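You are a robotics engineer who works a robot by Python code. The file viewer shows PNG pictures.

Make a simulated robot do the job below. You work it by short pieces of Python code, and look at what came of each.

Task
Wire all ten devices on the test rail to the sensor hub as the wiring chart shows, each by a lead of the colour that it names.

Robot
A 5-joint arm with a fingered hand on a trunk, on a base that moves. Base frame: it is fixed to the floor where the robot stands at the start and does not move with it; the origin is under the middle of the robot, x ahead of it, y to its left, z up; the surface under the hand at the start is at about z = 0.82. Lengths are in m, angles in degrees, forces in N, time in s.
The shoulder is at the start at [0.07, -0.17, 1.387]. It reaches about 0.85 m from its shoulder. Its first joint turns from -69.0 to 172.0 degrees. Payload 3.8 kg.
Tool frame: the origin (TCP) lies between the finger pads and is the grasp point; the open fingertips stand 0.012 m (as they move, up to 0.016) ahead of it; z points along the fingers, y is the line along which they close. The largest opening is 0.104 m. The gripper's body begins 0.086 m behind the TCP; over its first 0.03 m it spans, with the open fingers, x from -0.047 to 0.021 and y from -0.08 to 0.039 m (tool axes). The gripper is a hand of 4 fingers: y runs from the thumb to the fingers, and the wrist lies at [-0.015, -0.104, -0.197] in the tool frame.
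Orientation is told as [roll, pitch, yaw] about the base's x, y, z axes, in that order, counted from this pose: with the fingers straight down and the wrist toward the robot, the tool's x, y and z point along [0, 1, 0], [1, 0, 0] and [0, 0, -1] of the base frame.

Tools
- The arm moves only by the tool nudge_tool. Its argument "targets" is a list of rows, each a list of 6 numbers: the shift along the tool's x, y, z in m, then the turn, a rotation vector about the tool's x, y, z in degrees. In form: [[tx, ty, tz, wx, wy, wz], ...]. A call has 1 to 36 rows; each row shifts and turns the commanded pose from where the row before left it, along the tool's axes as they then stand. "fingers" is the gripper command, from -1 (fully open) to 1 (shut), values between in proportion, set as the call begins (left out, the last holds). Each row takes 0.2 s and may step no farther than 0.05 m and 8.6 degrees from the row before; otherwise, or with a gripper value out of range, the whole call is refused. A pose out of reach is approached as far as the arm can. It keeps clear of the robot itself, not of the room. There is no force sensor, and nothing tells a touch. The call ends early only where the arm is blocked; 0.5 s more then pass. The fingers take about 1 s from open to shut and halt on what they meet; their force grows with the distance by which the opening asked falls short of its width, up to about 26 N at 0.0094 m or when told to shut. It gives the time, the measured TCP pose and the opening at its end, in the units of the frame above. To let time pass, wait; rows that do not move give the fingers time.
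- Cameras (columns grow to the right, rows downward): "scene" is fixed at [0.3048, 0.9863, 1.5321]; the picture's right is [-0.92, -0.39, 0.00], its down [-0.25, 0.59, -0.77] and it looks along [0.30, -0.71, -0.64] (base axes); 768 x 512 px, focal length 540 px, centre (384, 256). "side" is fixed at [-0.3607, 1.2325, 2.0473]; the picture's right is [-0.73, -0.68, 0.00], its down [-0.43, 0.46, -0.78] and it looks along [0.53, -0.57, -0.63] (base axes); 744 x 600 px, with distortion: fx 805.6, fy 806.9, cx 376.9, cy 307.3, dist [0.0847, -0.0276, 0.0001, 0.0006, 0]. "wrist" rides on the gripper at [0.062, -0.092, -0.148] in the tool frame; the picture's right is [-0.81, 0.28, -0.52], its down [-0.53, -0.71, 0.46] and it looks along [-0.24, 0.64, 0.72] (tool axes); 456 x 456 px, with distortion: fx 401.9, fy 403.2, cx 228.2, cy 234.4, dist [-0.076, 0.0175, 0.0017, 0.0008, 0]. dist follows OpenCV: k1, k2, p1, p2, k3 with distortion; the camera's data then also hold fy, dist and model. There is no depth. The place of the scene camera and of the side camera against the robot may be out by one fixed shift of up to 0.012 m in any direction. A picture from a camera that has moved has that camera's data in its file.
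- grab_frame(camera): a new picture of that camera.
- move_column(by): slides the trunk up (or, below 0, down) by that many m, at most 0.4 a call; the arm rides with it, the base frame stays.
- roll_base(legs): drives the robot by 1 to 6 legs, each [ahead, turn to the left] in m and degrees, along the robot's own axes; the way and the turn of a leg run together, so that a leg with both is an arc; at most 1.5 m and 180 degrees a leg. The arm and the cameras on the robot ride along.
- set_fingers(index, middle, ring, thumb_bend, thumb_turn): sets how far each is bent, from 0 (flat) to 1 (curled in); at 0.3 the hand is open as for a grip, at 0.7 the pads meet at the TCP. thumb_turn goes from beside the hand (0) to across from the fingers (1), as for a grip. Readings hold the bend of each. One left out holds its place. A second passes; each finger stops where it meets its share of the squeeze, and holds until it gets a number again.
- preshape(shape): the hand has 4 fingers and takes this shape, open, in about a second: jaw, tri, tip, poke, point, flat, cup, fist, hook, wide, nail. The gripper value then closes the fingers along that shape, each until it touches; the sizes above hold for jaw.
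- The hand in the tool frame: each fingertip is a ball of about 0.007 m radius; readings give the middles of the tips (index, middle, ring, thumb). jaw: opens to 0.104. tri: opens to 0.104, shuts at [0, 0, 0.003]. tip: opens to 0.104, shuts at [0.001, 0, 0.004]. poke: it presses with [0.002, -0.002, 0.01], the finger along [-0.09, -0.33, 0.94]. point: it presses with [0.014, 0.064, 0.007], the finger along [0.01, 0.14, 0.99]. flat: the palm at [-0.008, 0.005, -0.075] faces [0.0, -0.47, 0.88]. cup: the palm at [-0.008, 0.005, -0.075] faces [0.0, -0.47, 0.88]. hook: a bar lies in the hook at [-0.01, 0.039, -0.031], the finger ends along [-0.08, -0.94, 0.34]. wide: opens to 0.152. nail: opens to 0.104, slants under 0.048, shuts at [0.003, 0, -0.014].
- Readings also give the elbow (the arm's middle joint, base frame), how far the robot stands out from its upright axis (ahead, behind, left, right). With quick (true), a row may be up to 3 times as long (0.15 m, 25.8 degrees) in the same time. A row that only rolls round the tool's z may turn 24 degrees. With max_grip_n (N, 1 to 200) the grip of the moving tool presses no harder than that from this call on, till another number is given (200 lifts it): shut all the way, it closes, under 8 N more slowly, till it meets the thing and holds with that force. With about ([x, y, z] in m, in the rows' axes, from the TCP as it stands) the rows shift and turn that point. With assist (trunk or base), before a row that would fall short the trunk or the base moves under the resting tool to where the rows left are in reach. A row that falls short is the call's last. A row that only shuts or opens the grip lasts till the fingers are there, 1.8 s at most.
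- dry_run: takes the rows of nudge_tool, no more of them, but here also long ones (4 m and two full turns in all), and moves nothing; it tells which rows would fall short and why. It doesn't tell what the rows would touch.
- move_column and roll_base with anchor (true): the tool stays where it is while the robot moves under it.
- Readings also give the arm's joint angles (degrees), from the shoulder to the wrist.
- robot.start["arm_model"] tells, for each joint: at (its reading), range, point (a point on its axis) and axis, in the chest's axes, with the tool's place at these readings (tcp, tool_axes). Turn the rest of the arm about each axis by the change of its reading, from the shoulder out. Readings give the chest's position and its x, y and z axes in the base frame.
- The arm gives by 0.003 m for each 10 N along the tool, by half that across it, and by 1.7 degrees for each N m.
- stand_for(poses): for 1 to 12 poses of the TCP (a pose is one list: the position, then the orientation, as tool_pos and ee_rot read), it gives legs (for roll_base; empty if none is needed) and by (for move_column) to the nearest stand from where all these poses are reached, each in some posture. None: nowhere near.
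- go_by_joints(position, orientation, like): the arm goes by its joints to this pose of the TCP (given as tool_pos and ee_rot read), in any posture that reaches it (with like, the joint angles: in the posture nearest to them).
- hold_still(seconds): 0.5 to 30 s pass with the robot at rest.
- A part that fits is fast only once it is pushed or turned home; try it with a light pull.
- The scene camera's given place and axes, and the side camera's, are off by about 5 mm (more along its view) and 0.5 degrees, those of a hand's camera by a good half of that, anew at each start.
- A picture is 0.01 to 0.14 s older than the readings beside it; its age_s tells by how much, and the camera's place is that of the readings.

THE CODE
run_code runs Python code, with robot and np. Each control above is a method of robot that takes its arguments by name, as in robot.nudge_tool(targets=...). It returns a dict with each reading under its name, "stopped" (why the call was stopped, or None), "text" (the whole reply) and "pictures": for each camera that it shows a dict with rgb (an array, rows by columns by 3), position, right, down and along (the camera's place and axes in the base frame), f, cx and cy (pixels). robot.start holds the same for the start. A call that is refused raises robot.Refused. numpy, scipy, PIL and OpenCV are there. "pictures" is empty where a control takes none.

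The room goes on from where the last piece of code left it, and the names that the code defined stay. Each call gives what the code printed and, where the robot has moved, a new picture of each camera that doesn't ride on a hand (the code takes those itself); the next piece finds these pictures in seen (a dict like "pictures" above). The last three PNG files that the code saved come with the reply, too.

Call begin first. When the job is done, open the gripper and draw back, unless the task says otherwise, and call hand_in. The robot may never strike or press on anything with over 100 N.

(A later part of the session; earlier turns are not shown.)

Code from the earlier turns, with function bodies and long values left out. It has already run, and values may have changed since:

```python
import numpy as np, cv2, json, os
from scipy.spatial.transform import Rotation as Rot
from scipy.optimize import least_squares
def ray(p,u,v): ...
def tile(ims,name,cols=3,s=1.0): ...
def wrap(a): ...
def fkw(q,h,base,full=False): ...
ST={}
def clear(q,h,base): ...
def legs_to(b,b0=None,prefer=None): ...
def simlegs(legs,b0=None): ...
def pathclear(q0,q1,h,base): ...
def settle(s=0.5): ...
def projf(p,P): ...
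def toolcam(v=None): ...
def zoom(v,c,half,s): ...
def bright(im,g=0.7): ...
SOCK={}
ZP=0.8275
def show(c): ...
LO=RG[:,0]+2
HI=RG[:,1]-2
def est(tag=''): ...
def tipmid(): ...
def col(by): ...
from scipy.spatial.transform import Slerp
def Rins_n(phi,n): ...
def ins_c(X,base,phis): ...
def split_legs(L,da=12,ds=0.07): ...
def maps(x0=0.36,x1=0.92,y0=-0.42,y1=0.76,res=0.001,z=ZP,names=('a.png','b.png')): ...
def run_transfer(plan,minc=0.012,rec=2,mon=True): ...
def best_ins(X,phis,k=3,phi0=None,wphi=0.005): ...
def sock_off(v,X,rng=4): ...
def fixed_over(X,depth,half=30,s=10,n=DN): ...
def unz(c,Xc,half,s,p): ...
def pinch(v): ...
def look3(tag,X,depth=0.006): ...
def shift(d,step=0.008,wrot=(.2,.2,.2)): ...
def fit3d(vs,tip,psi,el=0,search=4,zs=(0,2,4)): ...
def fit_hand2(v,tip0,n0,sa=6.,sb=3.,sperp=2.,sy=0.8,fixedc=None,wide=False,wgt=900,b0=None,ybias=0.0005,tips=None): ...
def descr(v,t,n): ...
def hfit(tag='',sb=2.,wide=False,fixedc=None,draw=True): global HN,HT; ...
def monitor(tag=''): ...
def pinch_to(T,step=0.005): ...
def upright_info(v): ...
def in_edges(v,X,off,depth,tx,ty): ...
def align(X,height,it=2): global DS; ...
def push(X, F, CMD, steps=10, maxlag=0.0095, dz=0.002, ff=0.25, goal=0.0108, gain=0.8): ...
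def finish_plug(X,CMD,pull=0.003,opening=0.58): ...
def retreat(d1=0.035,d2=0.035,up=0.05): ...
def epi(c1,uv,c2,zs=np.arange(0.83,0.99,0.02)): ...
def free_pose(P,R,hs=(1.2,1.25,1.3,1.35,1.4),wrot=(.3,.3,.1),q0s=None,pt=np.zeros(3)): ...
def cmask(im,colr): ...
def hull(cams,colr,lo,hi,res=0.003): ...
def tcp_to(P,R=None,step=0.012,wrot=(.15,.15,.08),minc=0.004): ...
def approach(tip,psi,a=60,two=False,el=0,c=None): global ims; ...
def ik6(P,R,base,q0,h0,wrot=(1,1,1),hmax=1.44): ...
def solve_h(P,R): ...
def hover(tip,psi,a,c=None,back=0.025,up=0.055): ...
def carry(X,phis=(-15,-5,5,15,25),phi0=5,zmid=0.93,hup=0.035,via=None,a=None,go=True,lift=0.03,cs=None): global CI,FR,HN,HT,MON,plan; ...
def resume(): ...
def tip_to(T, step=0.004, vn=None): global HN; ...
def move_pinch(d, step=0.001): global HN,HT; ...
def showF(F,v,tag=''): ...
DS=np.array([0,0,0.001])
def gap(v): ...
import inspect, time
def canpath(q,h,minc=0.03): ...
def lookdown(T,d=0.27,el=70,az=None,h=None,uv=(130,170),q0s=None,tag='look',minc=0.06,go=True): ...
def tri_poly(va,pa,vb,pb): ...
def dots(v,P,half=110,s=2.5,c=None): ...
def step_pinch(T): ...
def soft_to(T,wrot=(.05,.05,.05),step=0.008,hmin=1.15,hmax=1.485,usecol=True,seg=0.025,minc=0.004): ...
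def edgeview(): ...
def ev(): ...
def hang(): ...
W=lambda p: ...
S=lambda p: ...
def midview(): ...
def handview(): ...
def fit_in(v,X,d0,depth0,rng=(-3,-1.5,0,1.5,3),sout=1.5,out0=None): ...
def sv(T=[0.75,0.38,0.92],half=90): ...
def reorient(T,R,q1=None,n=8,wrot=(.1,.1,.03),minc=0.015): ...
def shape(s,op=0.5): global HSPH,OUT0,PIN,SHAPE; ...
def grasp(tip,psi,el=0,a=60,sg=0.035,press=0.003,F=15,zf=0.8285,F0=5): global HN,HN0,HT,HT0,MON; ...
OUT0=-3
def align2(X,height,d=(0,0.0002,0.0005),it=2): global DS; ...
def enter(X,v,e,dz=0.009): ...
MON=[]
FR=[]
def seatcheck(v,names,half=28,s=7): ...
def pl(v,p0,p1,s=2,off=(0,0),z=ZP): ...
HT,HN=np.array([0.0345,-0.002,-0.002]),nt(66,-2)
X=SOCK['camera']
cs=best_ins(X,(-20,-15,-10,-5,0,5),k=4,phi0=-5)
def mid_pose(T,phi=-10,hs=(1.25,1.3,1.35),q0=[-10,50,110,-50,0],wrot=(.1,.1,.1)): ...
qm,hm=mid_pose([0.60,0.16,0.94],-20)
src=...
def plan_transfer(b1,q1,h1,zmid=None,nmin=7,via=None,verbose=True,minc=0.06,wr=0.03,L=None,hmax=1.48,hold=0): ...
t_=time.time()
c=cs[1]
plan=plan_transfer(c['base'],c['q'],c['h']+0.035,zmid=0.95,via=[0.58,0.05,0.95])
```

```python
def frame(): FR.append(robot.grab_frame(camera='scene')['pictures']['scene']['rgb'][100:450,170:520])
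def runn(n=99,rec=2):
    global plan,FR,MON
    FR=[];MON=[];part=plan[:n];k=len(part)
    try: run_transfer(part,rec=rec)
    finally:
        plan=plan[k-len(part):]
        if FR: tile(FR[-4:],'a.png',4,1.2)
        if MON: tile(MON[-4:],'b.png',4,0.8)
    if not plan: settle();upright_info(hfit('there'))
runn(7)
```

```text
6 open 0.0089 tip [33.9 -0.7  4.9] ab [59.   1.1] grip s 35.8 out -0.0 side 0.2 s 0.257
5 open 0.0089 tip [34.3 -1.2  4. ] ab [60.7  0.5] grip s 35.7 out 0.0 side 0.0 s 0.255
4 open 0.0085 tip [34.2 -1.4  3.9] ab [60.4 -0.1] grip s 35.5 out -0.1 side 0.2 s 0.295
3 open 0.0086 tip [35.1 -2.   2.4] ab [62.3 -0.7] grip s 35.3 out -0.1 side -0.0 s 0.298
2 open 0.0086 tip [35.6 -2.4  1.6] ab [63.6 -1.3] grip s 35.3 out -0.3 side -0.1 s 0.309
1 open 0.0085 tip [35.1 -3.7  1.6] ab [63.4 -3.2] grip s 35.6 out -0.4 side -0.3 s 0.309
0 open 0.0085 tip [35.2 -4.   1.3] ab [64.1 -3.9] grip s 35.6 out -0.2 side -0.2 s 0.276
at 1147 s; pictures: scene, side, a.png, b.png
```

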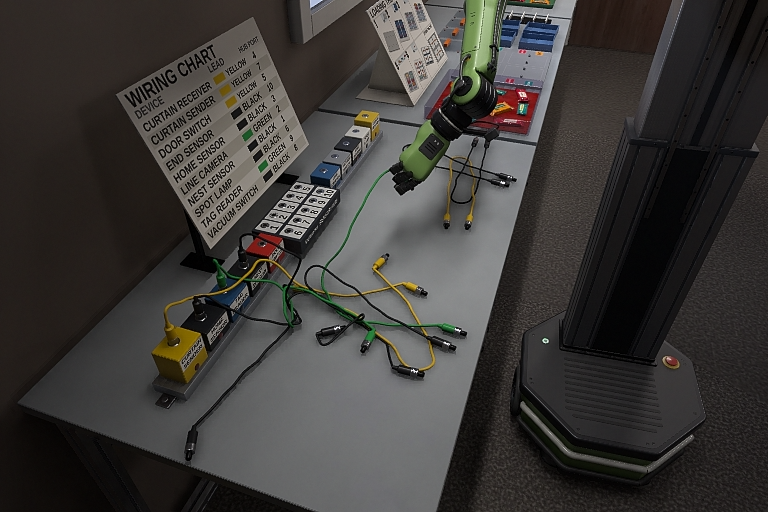

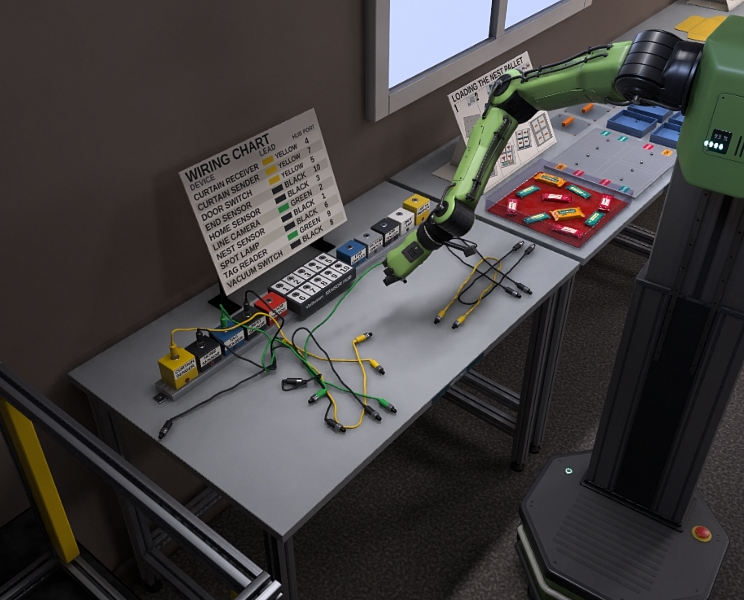

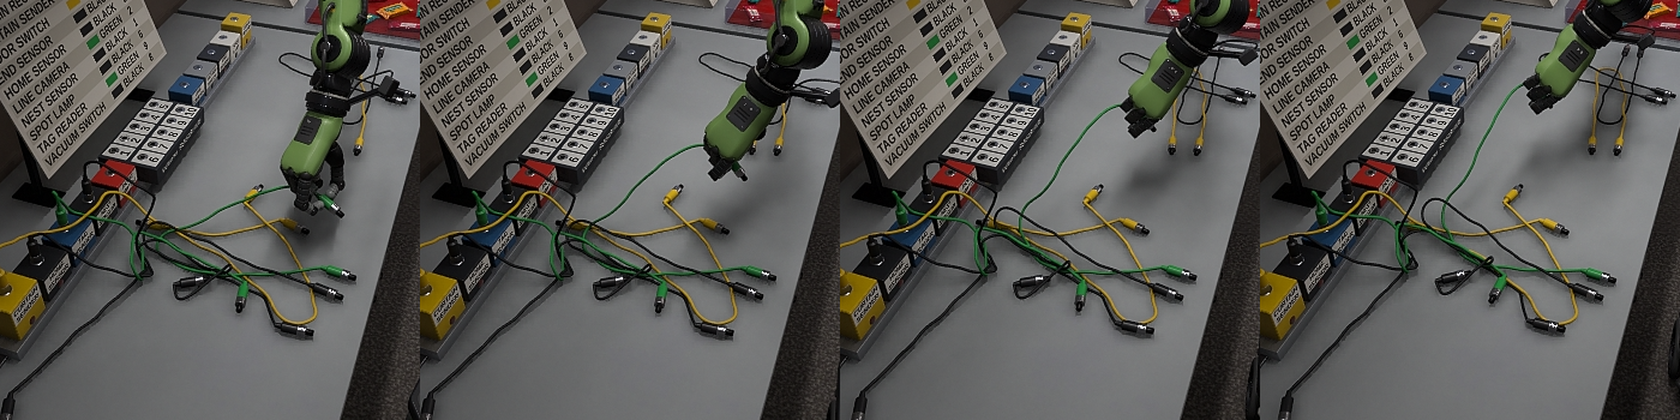

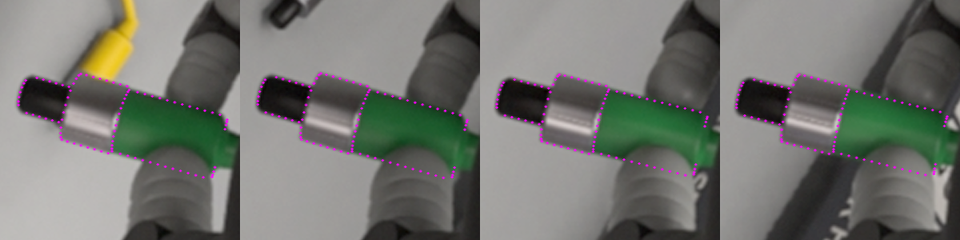

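```python
def replan(X,phis,phi0,hup=0.035,zmid=0.95,via=None,base=None,verbose=True,nmin=4,**k):
    global plan,CI
    if base is None: cs=best_ins(X,phis,k=1,phi0=phi0)
    else:
        cs=ins_c(X,base,phis);cs.sort(key=lambda c:-(c['score']-0.005*abs(c['phi']-phi0)-1.0*max(0,1.22-c['h'])));show(cs[0])
    CI=c=cs[0];plan=plan_transfer(c['base'],c['q'],c['h']+hup,zmid=zmid,via=via,verbose=verbose,nmin=nmin,**k);mc=min(p_['c'] for p_ in plan);print('min clear %.3f'%mc);assert mc>0.02
replan(X,(-20,-15,-10,-5,0,5),-5)
runn(4)
```

```text
{'score': np.float64(1.0), 'base': array([ 0.08, -0.2 , 60.  ]), 'h': np.float64(1.295), 'q': array([ 12.079,  38.738,  72.348, -20.599, -30.543]), 'k': np.float64(0.491), 'kr': np.float64(0.113), 'cl': np.float64(0.131), 'phi': np.int64(-5), 'tot': np.float64(0.841)}
[ 0.   -9.92] [-29.  54.  90. -44.  23.] h1.47 P [0.68 0.1  0.95] swing [0.68 0.01 0.95] n [-0.4 -0.2 -0.9] y [ 0.1  1.  -0.2] c 0.125 0.125
[ 0.   -9.92] [-18.  50.  88. -39.  12.] h1.44 P [0.72 0.08 0.95] swing [ 0.72 -0.01  0.95] n [-0.4 -0.1 -0.9] y [ 0.1  1.  -0.1] c 0.115 0.115
[ 0.   -9.92] [ -6.  44.  87. -33.   1.] h1.41 P [0.75 0.07 0.95] swing [ 0.76 -0.03  0.95] n [-0.4  0.1 -0.9] y [0.2 1.  0.1] c 0.090 0.090
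[ 0.   -9.92] [  5.  36.  85. -28.  -9.] h1.36 P [0.79 0.06 0.95] swing [ 0.79 -0.05  0.95] n [-0.3  0.2 -0.9] y [0.2 0.9 0.3] c 0.073 0.073
[0 0] [  8.  37.  79. -25. -20.] h1.35 P [0.83 0.05 0.95] swing [0.79 0.06 0.95] n [-0.1  0.1 -1. ] y [0.1 1.  0.2] c 0.071 0.067
[0 0] [ 12.  39.  72. -21. -31.] h1.33 P [0.87 0.04 0.95] swing [0.83 0.05 0.95] n [ 0.  0. -1.] y [0.1 1.  0.1] c 0.060 0.060
min clear 0.060
3 open 0.0085 tip [35.4 -4.4  0.9] ab [64.7 -4.3] grip s 35.6 out -0.4 side -0.3 s 0.259
2 open 0.0085 tip [35.  -4.   1.8] ab [63.3 -3.6] grip s 35.5 out -0.2 side -0.4 s 0.262
1 open 0.0085 tip [34.9 -4.5  1.8] ab [63.4 -4.6] grip s 35.6 out -0.1 side -0.1 s 0.280
0 open 0.0085 tip [34.9 -5.6  2.1] ab [62.4 -5.6] grip s 35.8 out -0.5 side -0.7 s 0.254
at 1166 s; pictures: scene, side, a.png, b.png
```

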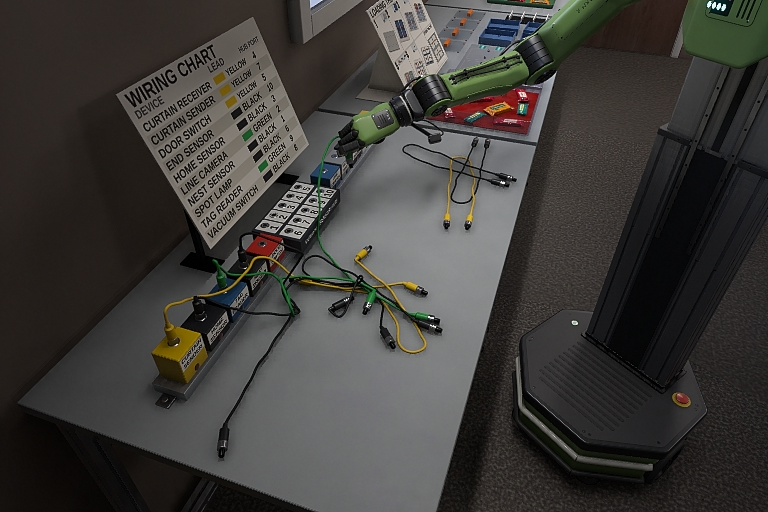

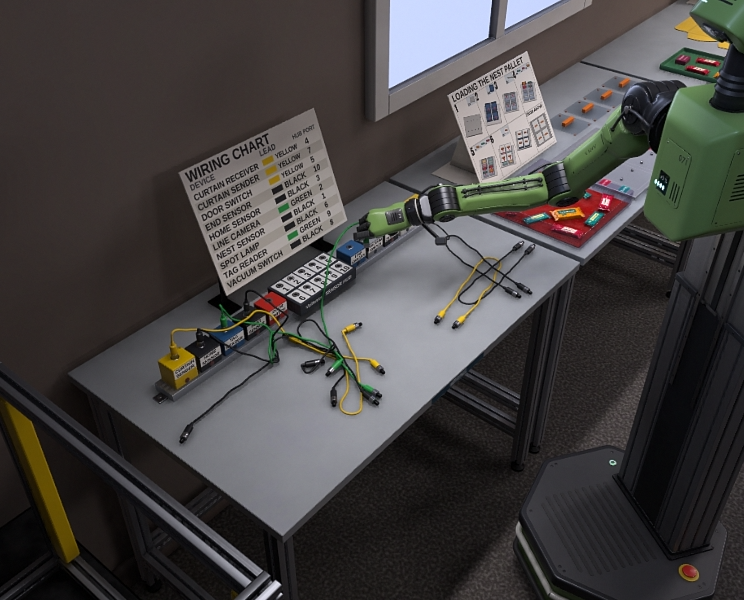

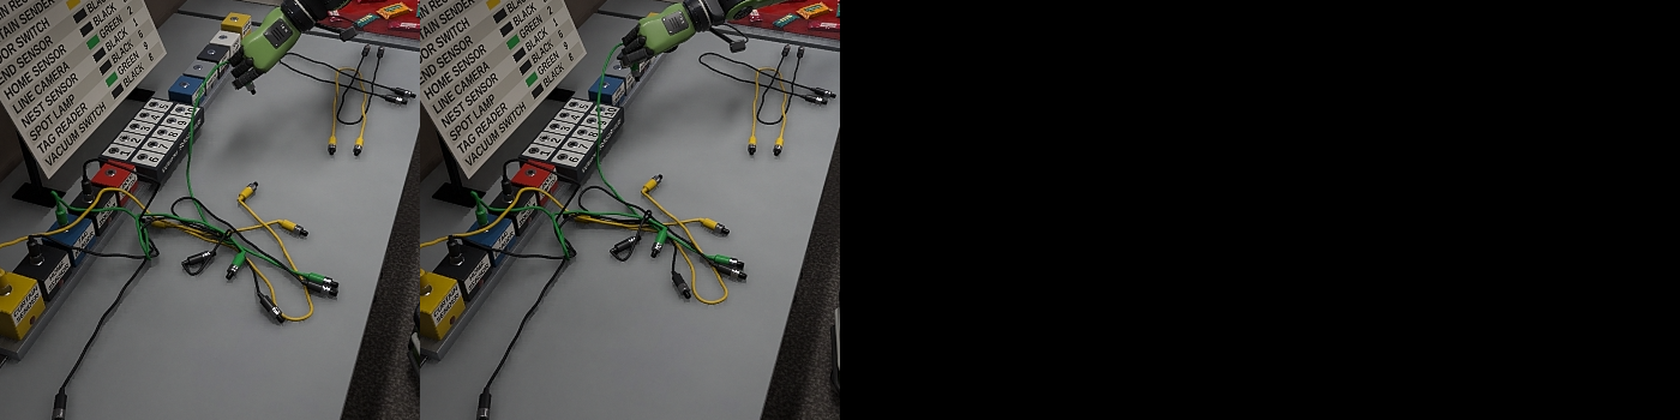

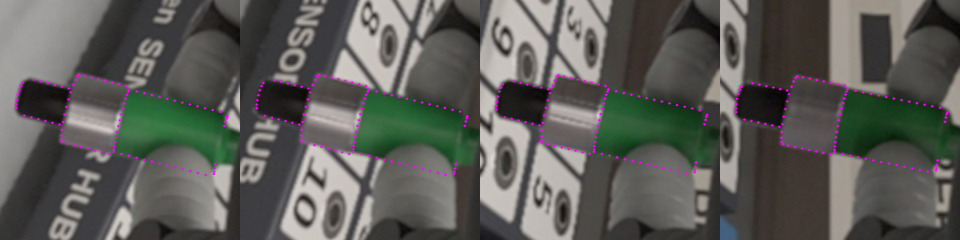

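```python
runn()
def insert(X,pre=0.018,steps=10,usefit=True,dz=0.009):
    global MON,OUT0,DS
    MON=[]
    try:
        v=hfit('above',draw=False);hz=(v['Pm']+v['Rm']@HT-X)[2]
        if hz>0.02: tip_to(X+[0,0,hz]);col(0.013-hz);settle()
        tip_to(X+[0,0,0.007]);v=hfit('near',draw=False);d,s_=sock_off(v,X,3);elv=np.degrees(np.arcsin((v['position']-X)[2]/np.linalg.norm(v['position']-X)))
        ok=usefit and elv>8 and np.linalg.norm(d)<0.0025 and s_>0.1;print('sock',np.round(d*1000,1),'%.2f elev %.0f'%(s_,elv),ok)
        v,e=align2(X,0.005,d=d if ok else (0,0.0002,0.0005))
        m=tipmid();o=np.cross(HN,[0,1,0]);OUT0=float(1000*(HT-m)@o/np.linalg.norm(o))
        F,CMD=enter(X,v,e,dz)
        if steps and np.hypot(*F['tilt'])<7: F,CMD=push(X,F,CMD,steps)
    finally: tile(MON[-12:],'a.png',6,0.85)
    return F,CMD
F,CMD=insert(X)
```

```text
1 open 0.0085 tip [34.8 -5.3  2.3] ab [62.4 -5.8] grip s 35.8 out -0.3 side -0.3 s 0.255
0 open 0.0085 tip [35.1 -5.4  1.8] ab [63.4 -5.6] grip s 35.8 out -0.2 side -0.4 s 0.279
there open 0.0085 tip [35.1 -5.3  1.7] ab [63.4 -5.4] grip s 35.8 out -0.3 side -0.5 s 0.274
   tip-X [ 1.4 -1.3 34.9] n [ 0.01 -0.03 -1.  ] tilt 1.7 phi -3
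above open 0.0085 tip [35.1 -5.3  1.8] ab [63.3 -5.3] grip s 35.8 out -0.3 side -0.5 s 0.274
near open 0.0085 tip [35.3 -5.6  1.3] ab [63.5 -5.7] grip s 35.8 out -0.7 side -0.6 s 0.223
sock [-0.3  0.5  1.4] 0.18 elev 14 True
align open 0.0085 tip [35.3 -5.7  1.2] ab [63.4 -5.7] grip s 35.8 out -0.9 side -0.7 s 0.221
   err [ 0.7  1.1 -0.1] n [-0.004 -0.009 -1.   ]
align open 0.0085 tip [35.4 -5.8  1.1] ab [63.8 -5.7] grip s 35.8 out -0.8 side -0.7 s 0.221
   err [0.8 0.7 0.8] n [-0.013 -0.001 -1.   ]
align open 0.0085 tip [35.4 -5.7  1.2] ab [63.4 -5.8] grip s 35.8 out -0.9 side -0.7 s 0.227
   err [-0.7  0.7 -1.4] n [ 0.013 -0.004 -1.   ]
in depth 3.6 [0.8 2.4] s 37.3 sc 0.19 lag -0.5
push 0 depth 3.6 tilt [-1.  3.] grip s 36.8 lag [-0.9  1.4  1.2] open 0.0079 sc 0.18 
push 1 depth 6.2 tilt [ 1.1 -0.7] grip s 37.3 lag [-0.9  0.8  1.1] open 0.008 sc 0.18 
push 2 depth 5.7 tilt [0.1 0.1] grip s 36.4 lag [-0.5  1.1  2.7] open 0.008 sc 0.18 
push 3 depth 6.9 tilt [-0.9 -1.1] grip s 36.3 lag [-1.3  1.2  3.4] open 0.008 sc 0.19 
push 4 depth 7.8 tilt [-0.9  0.7] grip s 37.0 lag [-1.1  2.4  4.1] open 0.008 sc 0.18 
push 5 depth 7.9 tilt [-0.1  1. ] grip s 36.2 lag [-1.   2.7  5.2] open 0.0078 sc 0.18 
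push 6 depth 12.1 tilt [ 0.8 -0.5] grip s 36.8 lag [-1.2  2.6  3.7] open 0.0078 sc 0.17 
push 7 depth 12.2 tilt [-0.9 -1. ] grip s 36.4 lag [-1.2  2.7  5.2] open 0.0078 sc 0.17
at 1191 s; pictures: scene, side, b.png, a.png
```

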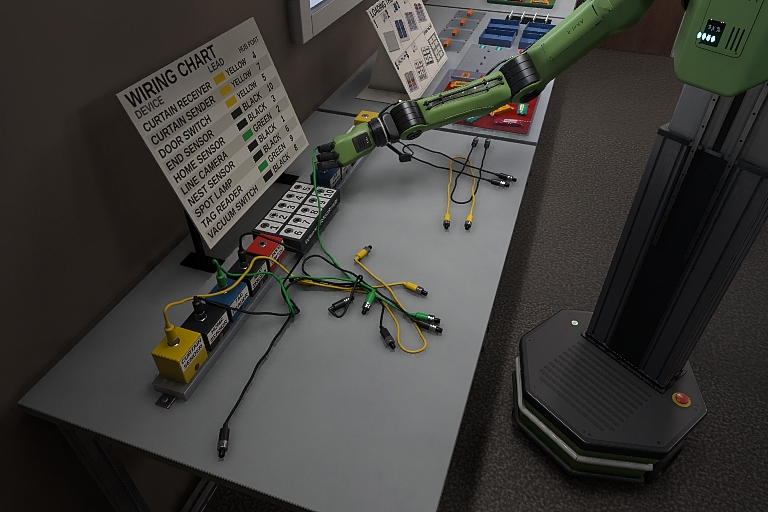

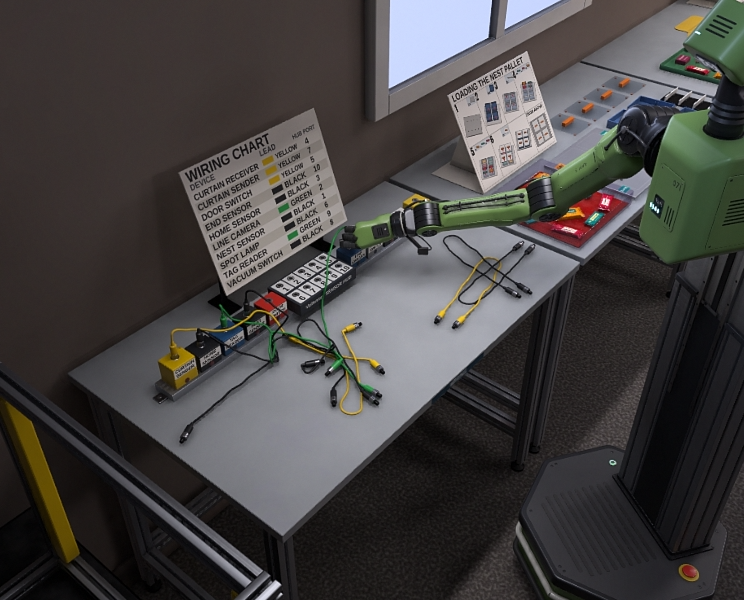

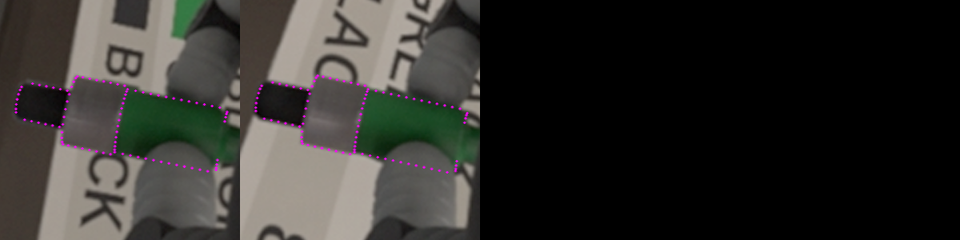

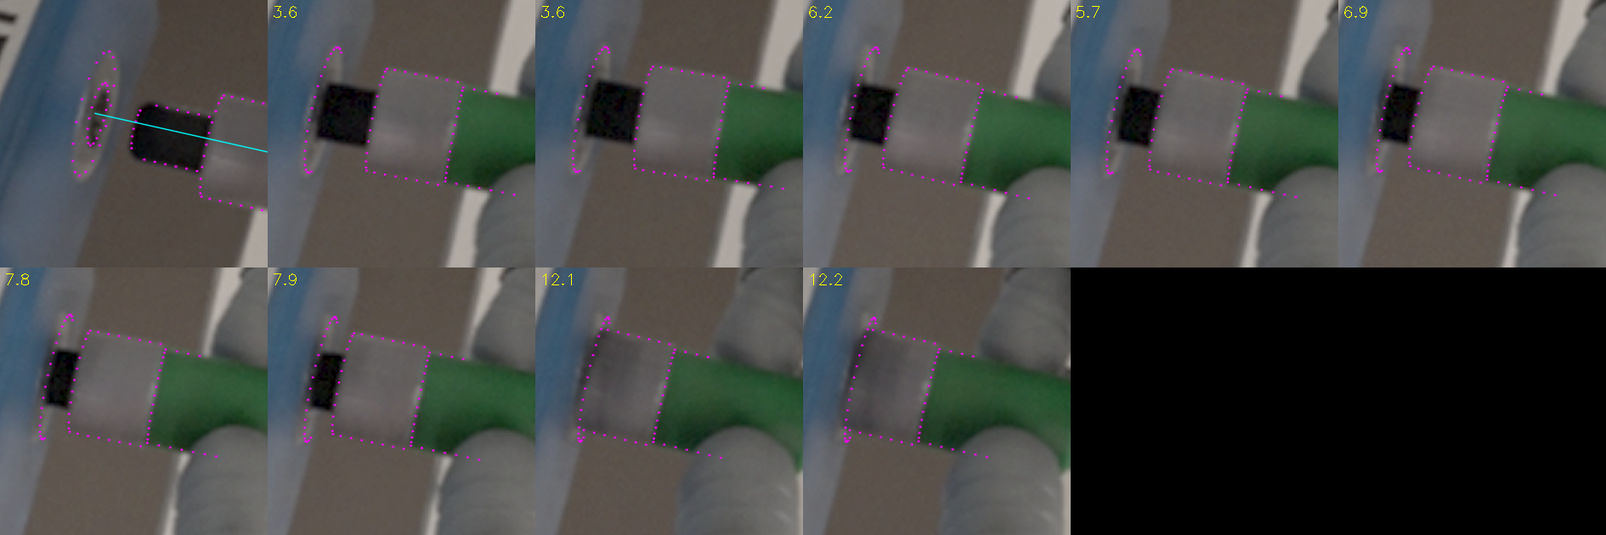

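```python
def release(X,CMD,opening=0.5,name=None,d1=0.03,d2=(-0.03,0,0.015),pull=0.003):
    global MON
    MON=[];F=finish_plug(X,CMD,pull=pull,opening=opening)
    shift(-d1*ST['R'][:,2],0.006);settle();v=est();MON.append(cv2.resize(bright(v['rgb'],0.55),(315,315)))
    shift(d2,0.008);settle();v=est();MON.append(cv2.resize(bright(v['rgb'],0.55),(315,315)))
    im,m=zoom(v,projf(v,X+[0,0,0.012])[0],30,5.25);MON.append(bright(im,0.5));tile(MON,'b.png',6,0.9);return v
v=release(X,CMD)
```

```text
pull: depth 11.5 -> 11.0 lag [2.5 2.6 1.5]
released depth 11.4 [3.5 0.7] 0.0267
at 1201 s; pictures: scene, side, b.png
```

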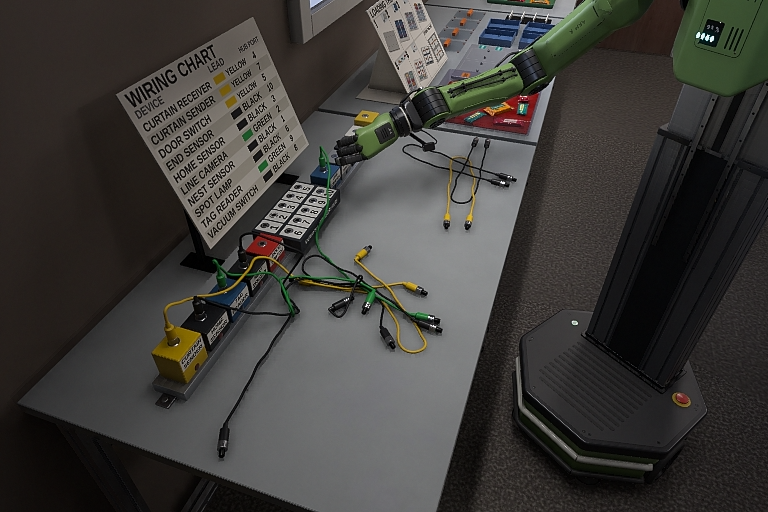

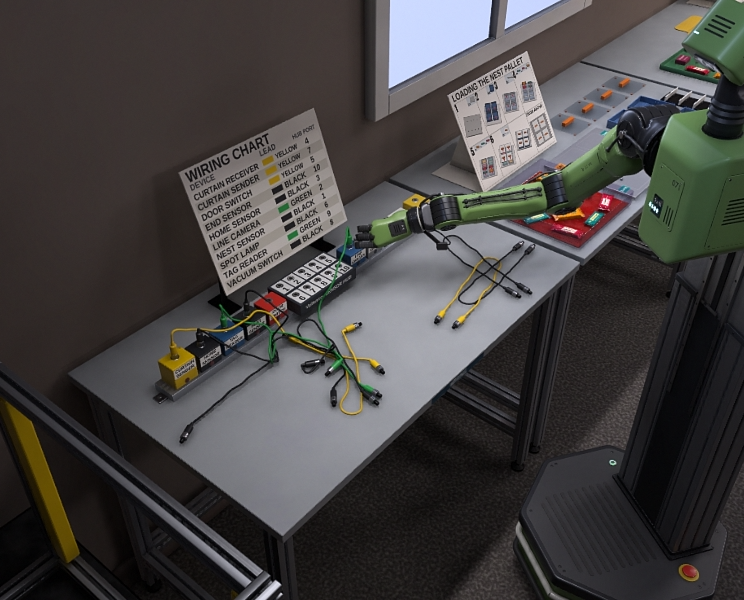

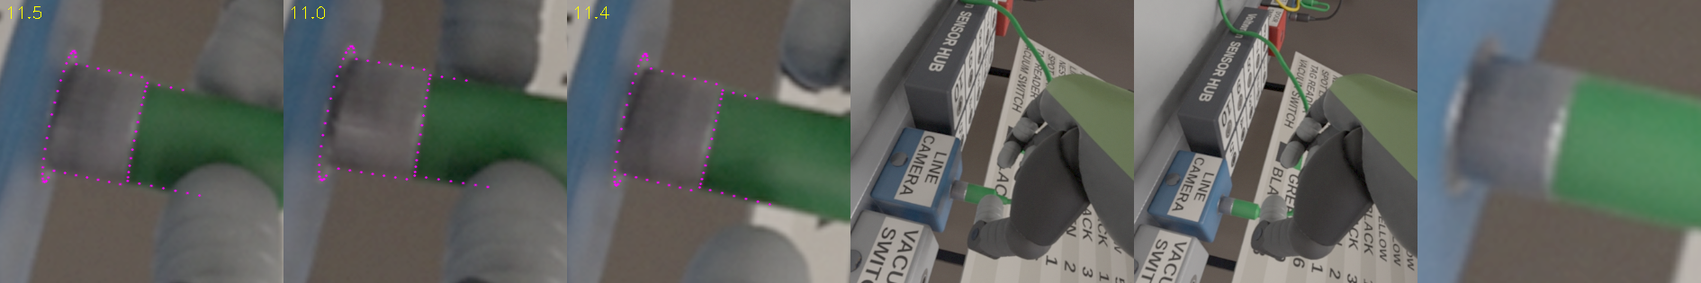

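```python
shift([-0.03,0,0.03],0.01);col(0.08);ims=[]
va=lookdown([0.54,-0.17,0.83],0.33,el=80,uv=(150,200),h=1.46)
tile([cv2.resize(x,(912,912),interpolation=cv2.INTER_CUBIC) for x in ims],'c.png',1)
maps(0.38,0.92,-0.42,0.55,0.0008)
```

```text
look cost 0.39 [ -12.   17.  117. -107. -119.] 1.46
at 1211 s; pictures: scene, side, c.png, a.png, b.png
```

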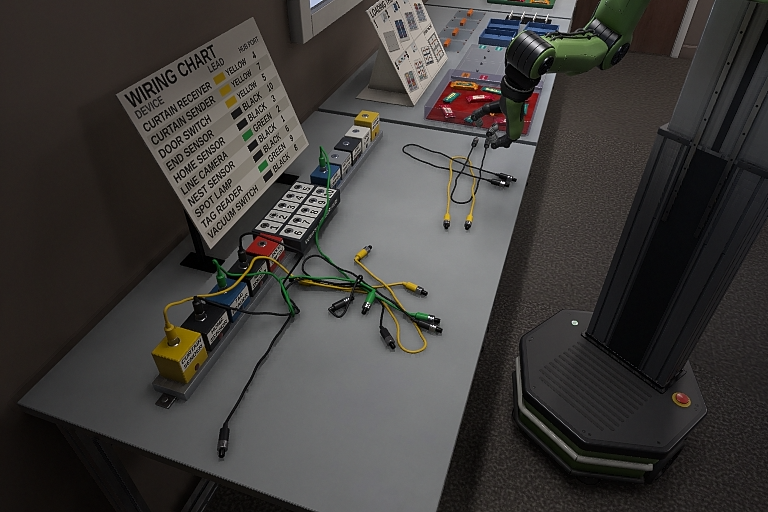

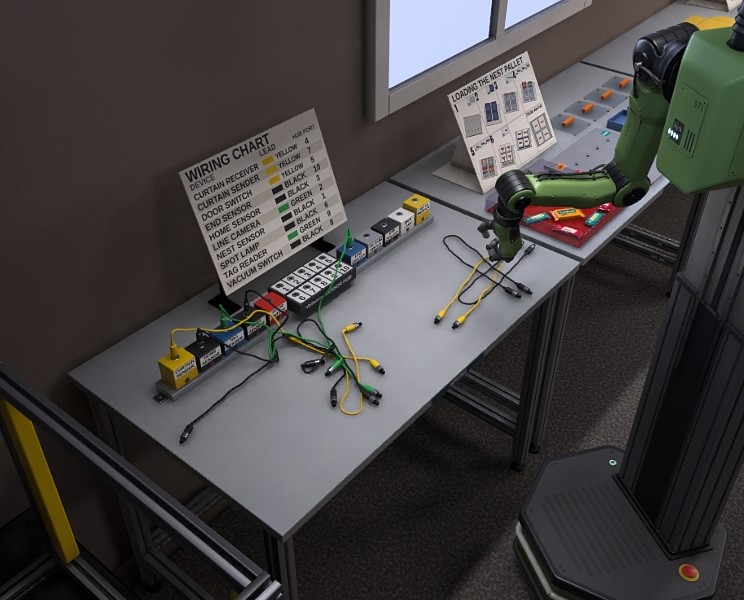

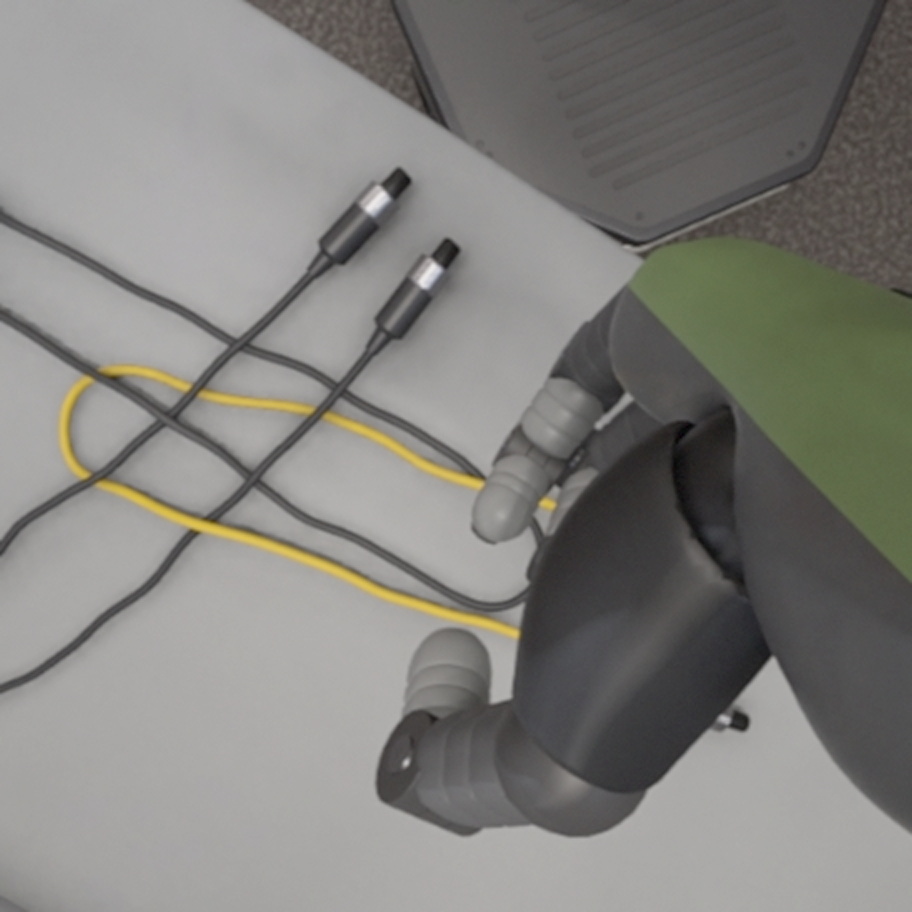

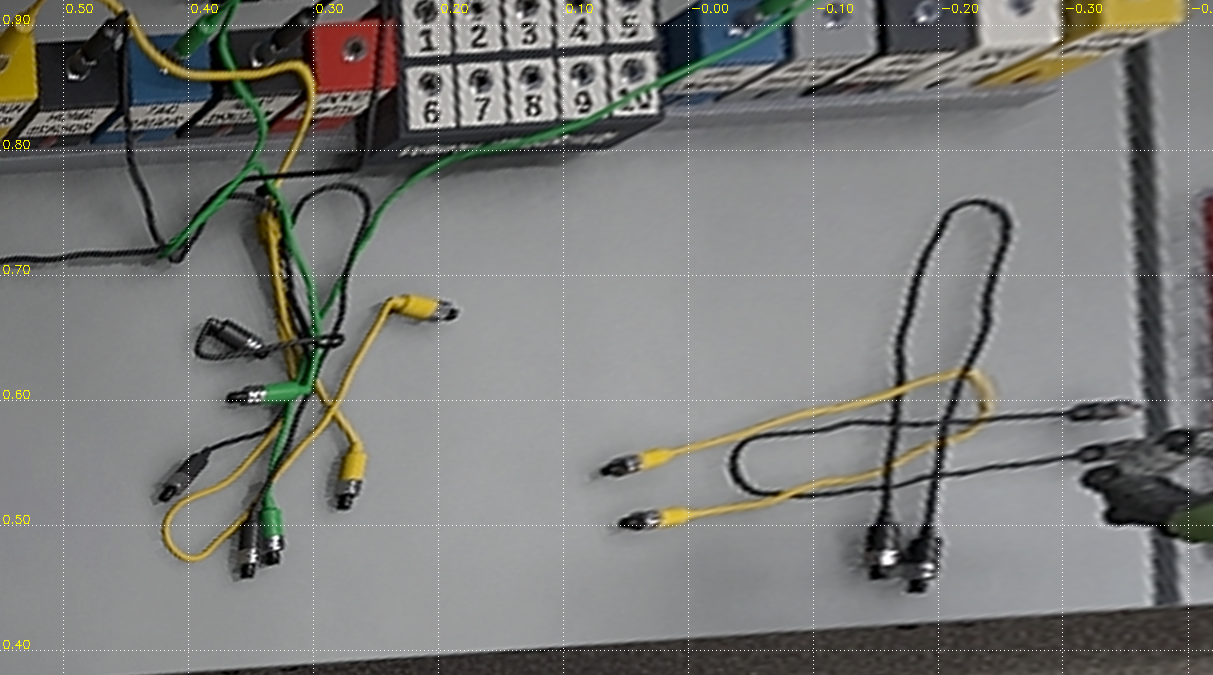

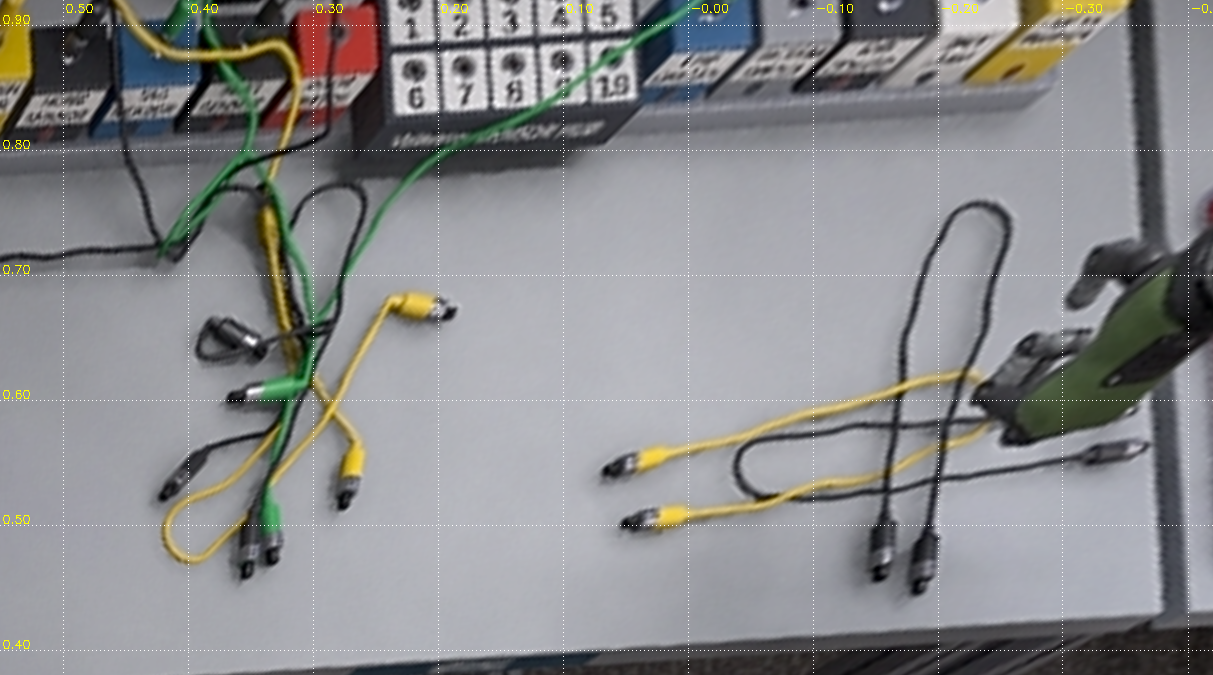

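```python
tc=toolcam(va);print(va['tips']*1000)
def onx(p,u,v_,x):
    o,d=ray(p,u,v_);return o+d*(x-o[0])/d[0]
for nm_,uv,x in (('thumb tip',(447,672),0.003),('thumb IP pin',(405,762),0.009),('thumb IP mid',(425,770),0.003),('thumb MP',(570,750),0.002),('index tip',(500,512),0.003),('index DIP',(535,455),0.002),('index PIP',(590,385),0.001)):
    print(nm_,np.round(onx(tc,uv[0]/2,uv[1]/2,x)*1000,1))
FS=np.array([[0.003,-0.021,-0.015,0.007],[0.003,-0.033,-0.016,0.0075],[0.003,-0.045,-0.018,0.0085],[0.002,-0.046,-0.035,0.009],[0.002,-0.045,-0.05,0.010],[0.003,0.020,-0.0137,0.007],[0.002,0.029,-0.018,0.007],[0.002,0.038,-0.024,0.008],[0.001,0.043,-0.036,0.008],[0.001,0.047,-0.048,0.009]])
im,m=zoom(va,(250,300),130,3.3);im=bright(im,0.6)
for s_ in FS:
    uv=m(projf(tc,s_[:3]))[0];r_=s_[3]/np.linalg.norm(s_[:3]-tc['position'])*402*3.3;cv2.circle(im,(int(uv[0]),int(uv[1])),int(r_),(255,0,255),1)
tile([im],'a.png',1)
```

```text
[[  2.5  20.  -13.7]
 [ -7.9  -3.9 -46.9]
 [-24.5  -6.9 -55.4]
 [  3.3 -20.1 -14.9]]
thumb tip [  3.  -22.6 -15.6]
thumb IP pin [  9.  -45.7 -24.7]
thumb IP mid [  3.  -43.4 -19.8]
thumb MP [  2.  -47.9 -60.5]
index tip [  3.   18.3 -15.8]
index DIP [  2.   32.8 -22.6]
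index PIP [  1.   46.  -37.8]
at 1211 s; pictures: a.png
```

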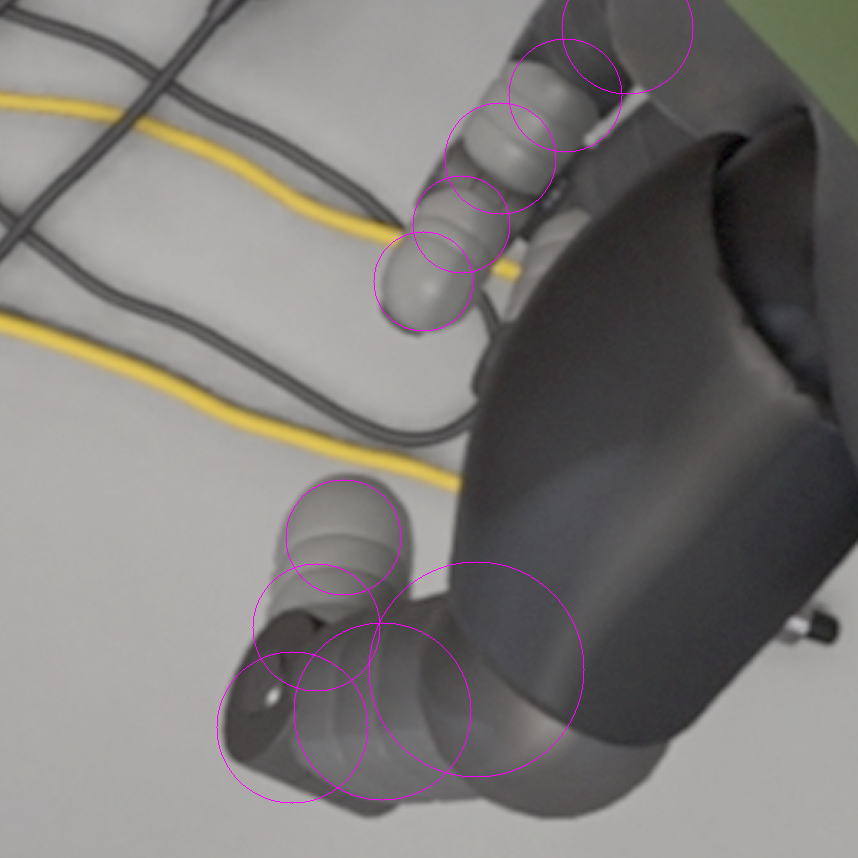

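```python
tip,psi,el=approach([0.502,0.055,ZP],96,60)
```

```text
{'tot': np.float64(0.87), 'score': np.float64(1.0), 'base': array([ 0.031, -0.289, 80.074]), 'h': np.float64(1.223), 'q': array([-30.2  ,  55.573, 122.754, -67.423, 124.594]), 'sl': np.float64(1.852), 'a': np.int64(60)}
plug [0.5019 0.0502 0.8275] 96.83761179544997 0.27524389831668905
at 1227 s; pictures: scene, side, a.png
```

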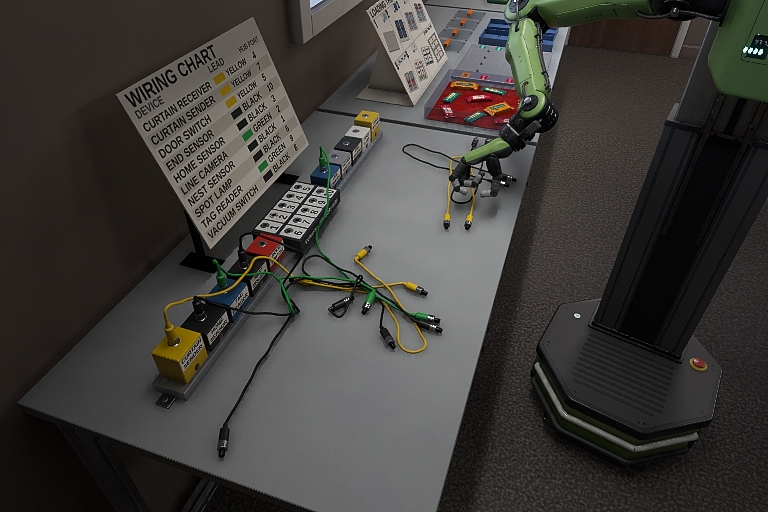

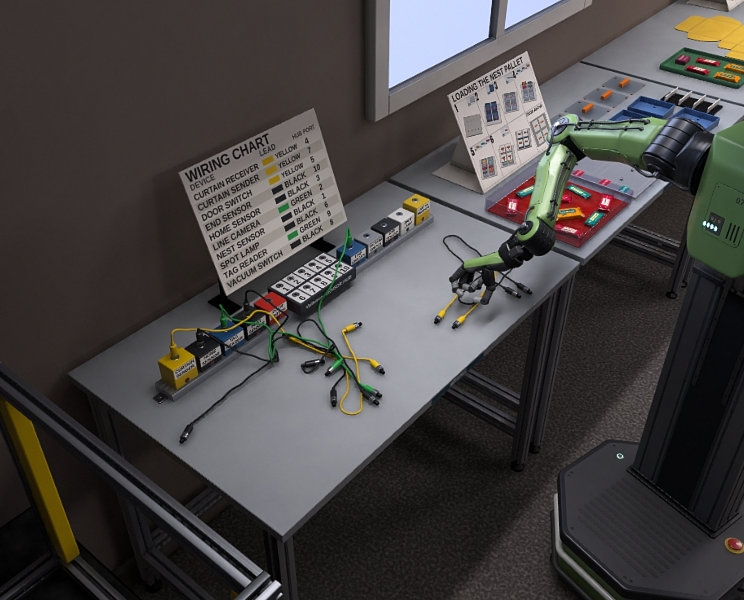

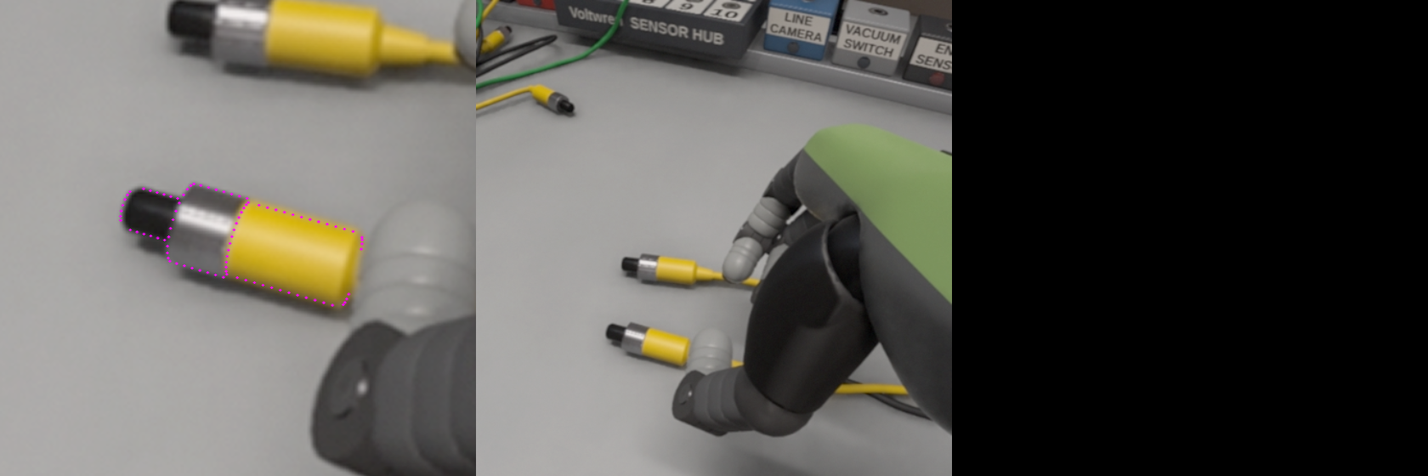

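```python
v=grasp(tip,psi,el)
X=SOCK['receiver'];col(0.03)
cs=best_ins(X,(-20,-15,-10,-5,0,5,10),k=3,phi0=-5)
replan(X,(-20,-15,-10,-5,0,5,10),-5,zmid=0.94,nmin=8,via=[0.70,0.0,0.95])
```

```text
pre err [ 1.1438 -0.844  -0.7606] [-0.1079 -0.1352  0.0374]
down [-0.1855 -0.2412 -0.4258] [[0.0025, 0.02, -0.0137], [-0.0087, -0.004, -0.0466], [-0.0245, -0.0069, -0.0554], [0.0033, -0.0201, -0.0149]]
pressed z [np.float64(0.8275), np.float64(0.8288)]
shut open 0.0106 tip [34.9 -0.4  1.8] ab [62.6  0.3] grip s 35.6 out 0.4 side 0.4 s 0.283
lift open 0.01 tip [34.4 -1.5  1.8] ab [62.4 -1.2] grip s 35.6 out -0.4 side 0.1 s 0.278
firm open 0.0094 tip [34.4 -1.8  1.9] ab [62.4 -1.2] grip s 35.8 out -0.1 side 0.2 s 0.283
{'score': np.float64(0.936), 'base': array([ 0.08, -0.25, 50.  ]), 'h': np.float64(1.333), 'q': array([ -0.662,  47.922,  74.376, -15.546, -18.948]), 'k': np.float64(0.532), 'kr': np.float64(0.211), 'cl': np.float64(0.115), 'phi': np.int64(-15), 'tot': np.float64(0.653)}
{'score': np.float64(0.912), 'base': array([ 0.04, -0.4 , 60.  ]), 'h': np.float64(1.245), 'q': array([ 14.783,  48.168,  73.905, -36.452, -21.094]), 'k': np.float64(0.544), 'kr': np.float64(0.134), 'cl': np.float64(0.073), 'phi': np.int64(-20), 'tot': np.float64(0.593)}
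{'score': np.float64(0.908), 'base': array([ 0.12, -0.15, 40.  ]), 'h': np.float64(1.322), 'q': array([ -5.2  ,  48.251,  84.529, -18.952, -18.865]), 'k': np.float64(0.546), 'kr': np.float64(0.234), 'cl': np.float64(0.125), 'phi': np.int64(-20), 'tot': np.float64(0.59)}
{'score': np.float64(0.936), 'base': array([ 0.08, -0.25, 50.  ]), 'h': np.float64(1.333), 'q': array([ -0.662,  47.922,  74.376, -15.546, -18.948]), 'k': np.float64(0.532), 'kr': np.float64(0.211), 'cl': np.float64(0.115), 'phi': np.int64(-15), 'tot': np.float64(0.653)}
[  0.   -10.08] [-20.  50. 119. -57. 110.] h1.28 P [0.55 0.01 0.9 ] swing [ 0.55 -0.07  0.86] n [-0.2  1.   0.1] y [1.  0.1 0.1] c 0.045 0.065
[  0.   -10.08] [ -9.  39. 113. -47.  91.] h1.29 P [ 0.6  -0.    0.93] swing [ 0.6  -0.08  0.9 ] n [-0.2  1.   0.2] y [1.  0.1 0.2] c 0.086 0.062
[  0.   -10.08] [  2.  26. 104. -39.  73.] h1.29 P [ 0.65 -0.03  0.94] swing [ 0.64 -0.11  0.93] n [-0.1  1.   0.3] y [1.  0.  0.3] c 0.062 0.054
[  0.   -10.08] [  9.  16.  97. -32.  55.] h1.28 P [ 0.69 -0.07  0.94] swing [ 0.68 -0.14  0.94] n [-0.1  1.   0.2] y [ 0.9 -0.   0.4] c 0.054 0.054
[0.06 0.  ] [  4.  23.  96. -27.  37.] h1.32 P [ 0.75 -0.09  0.94] swing [ 0.74 -0.03  0.94] n [-0.2  1.  -0.2] y [0.8 0.3 0.6] c 0.047 0.062
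[ 0.   10.16] [ -2.  39.  88. -24.  18.] h1.37 P [ 0.79 -0.13  0.95] swing [0.71 0.02 0.94] n [-0.3  0.6 -0.7] y [0.5 0.7 0.5] c 0.062 0.077
[0 0] [ -2.  44.  82. -20.  -1.] h1.37 P [ 0.84 -0.18  0.96] swing [ 0.79 -0.13  0.95] n [-0.2  0.3 -0.9] y [0.4 0.9 0.3] c 0.077 0.065
[0 0] [ -1.  48.  74. -16. -19.] h1.37 P [ 0.88 -0.23  0.96] swing [ 0.84 -0.18  0.96] n [ 0.  0. -1.] y [0.3 1.  0. ] c 0.065 0.065
min clear 0.045
at 1241 s; pictures: scene, side, b.png
```

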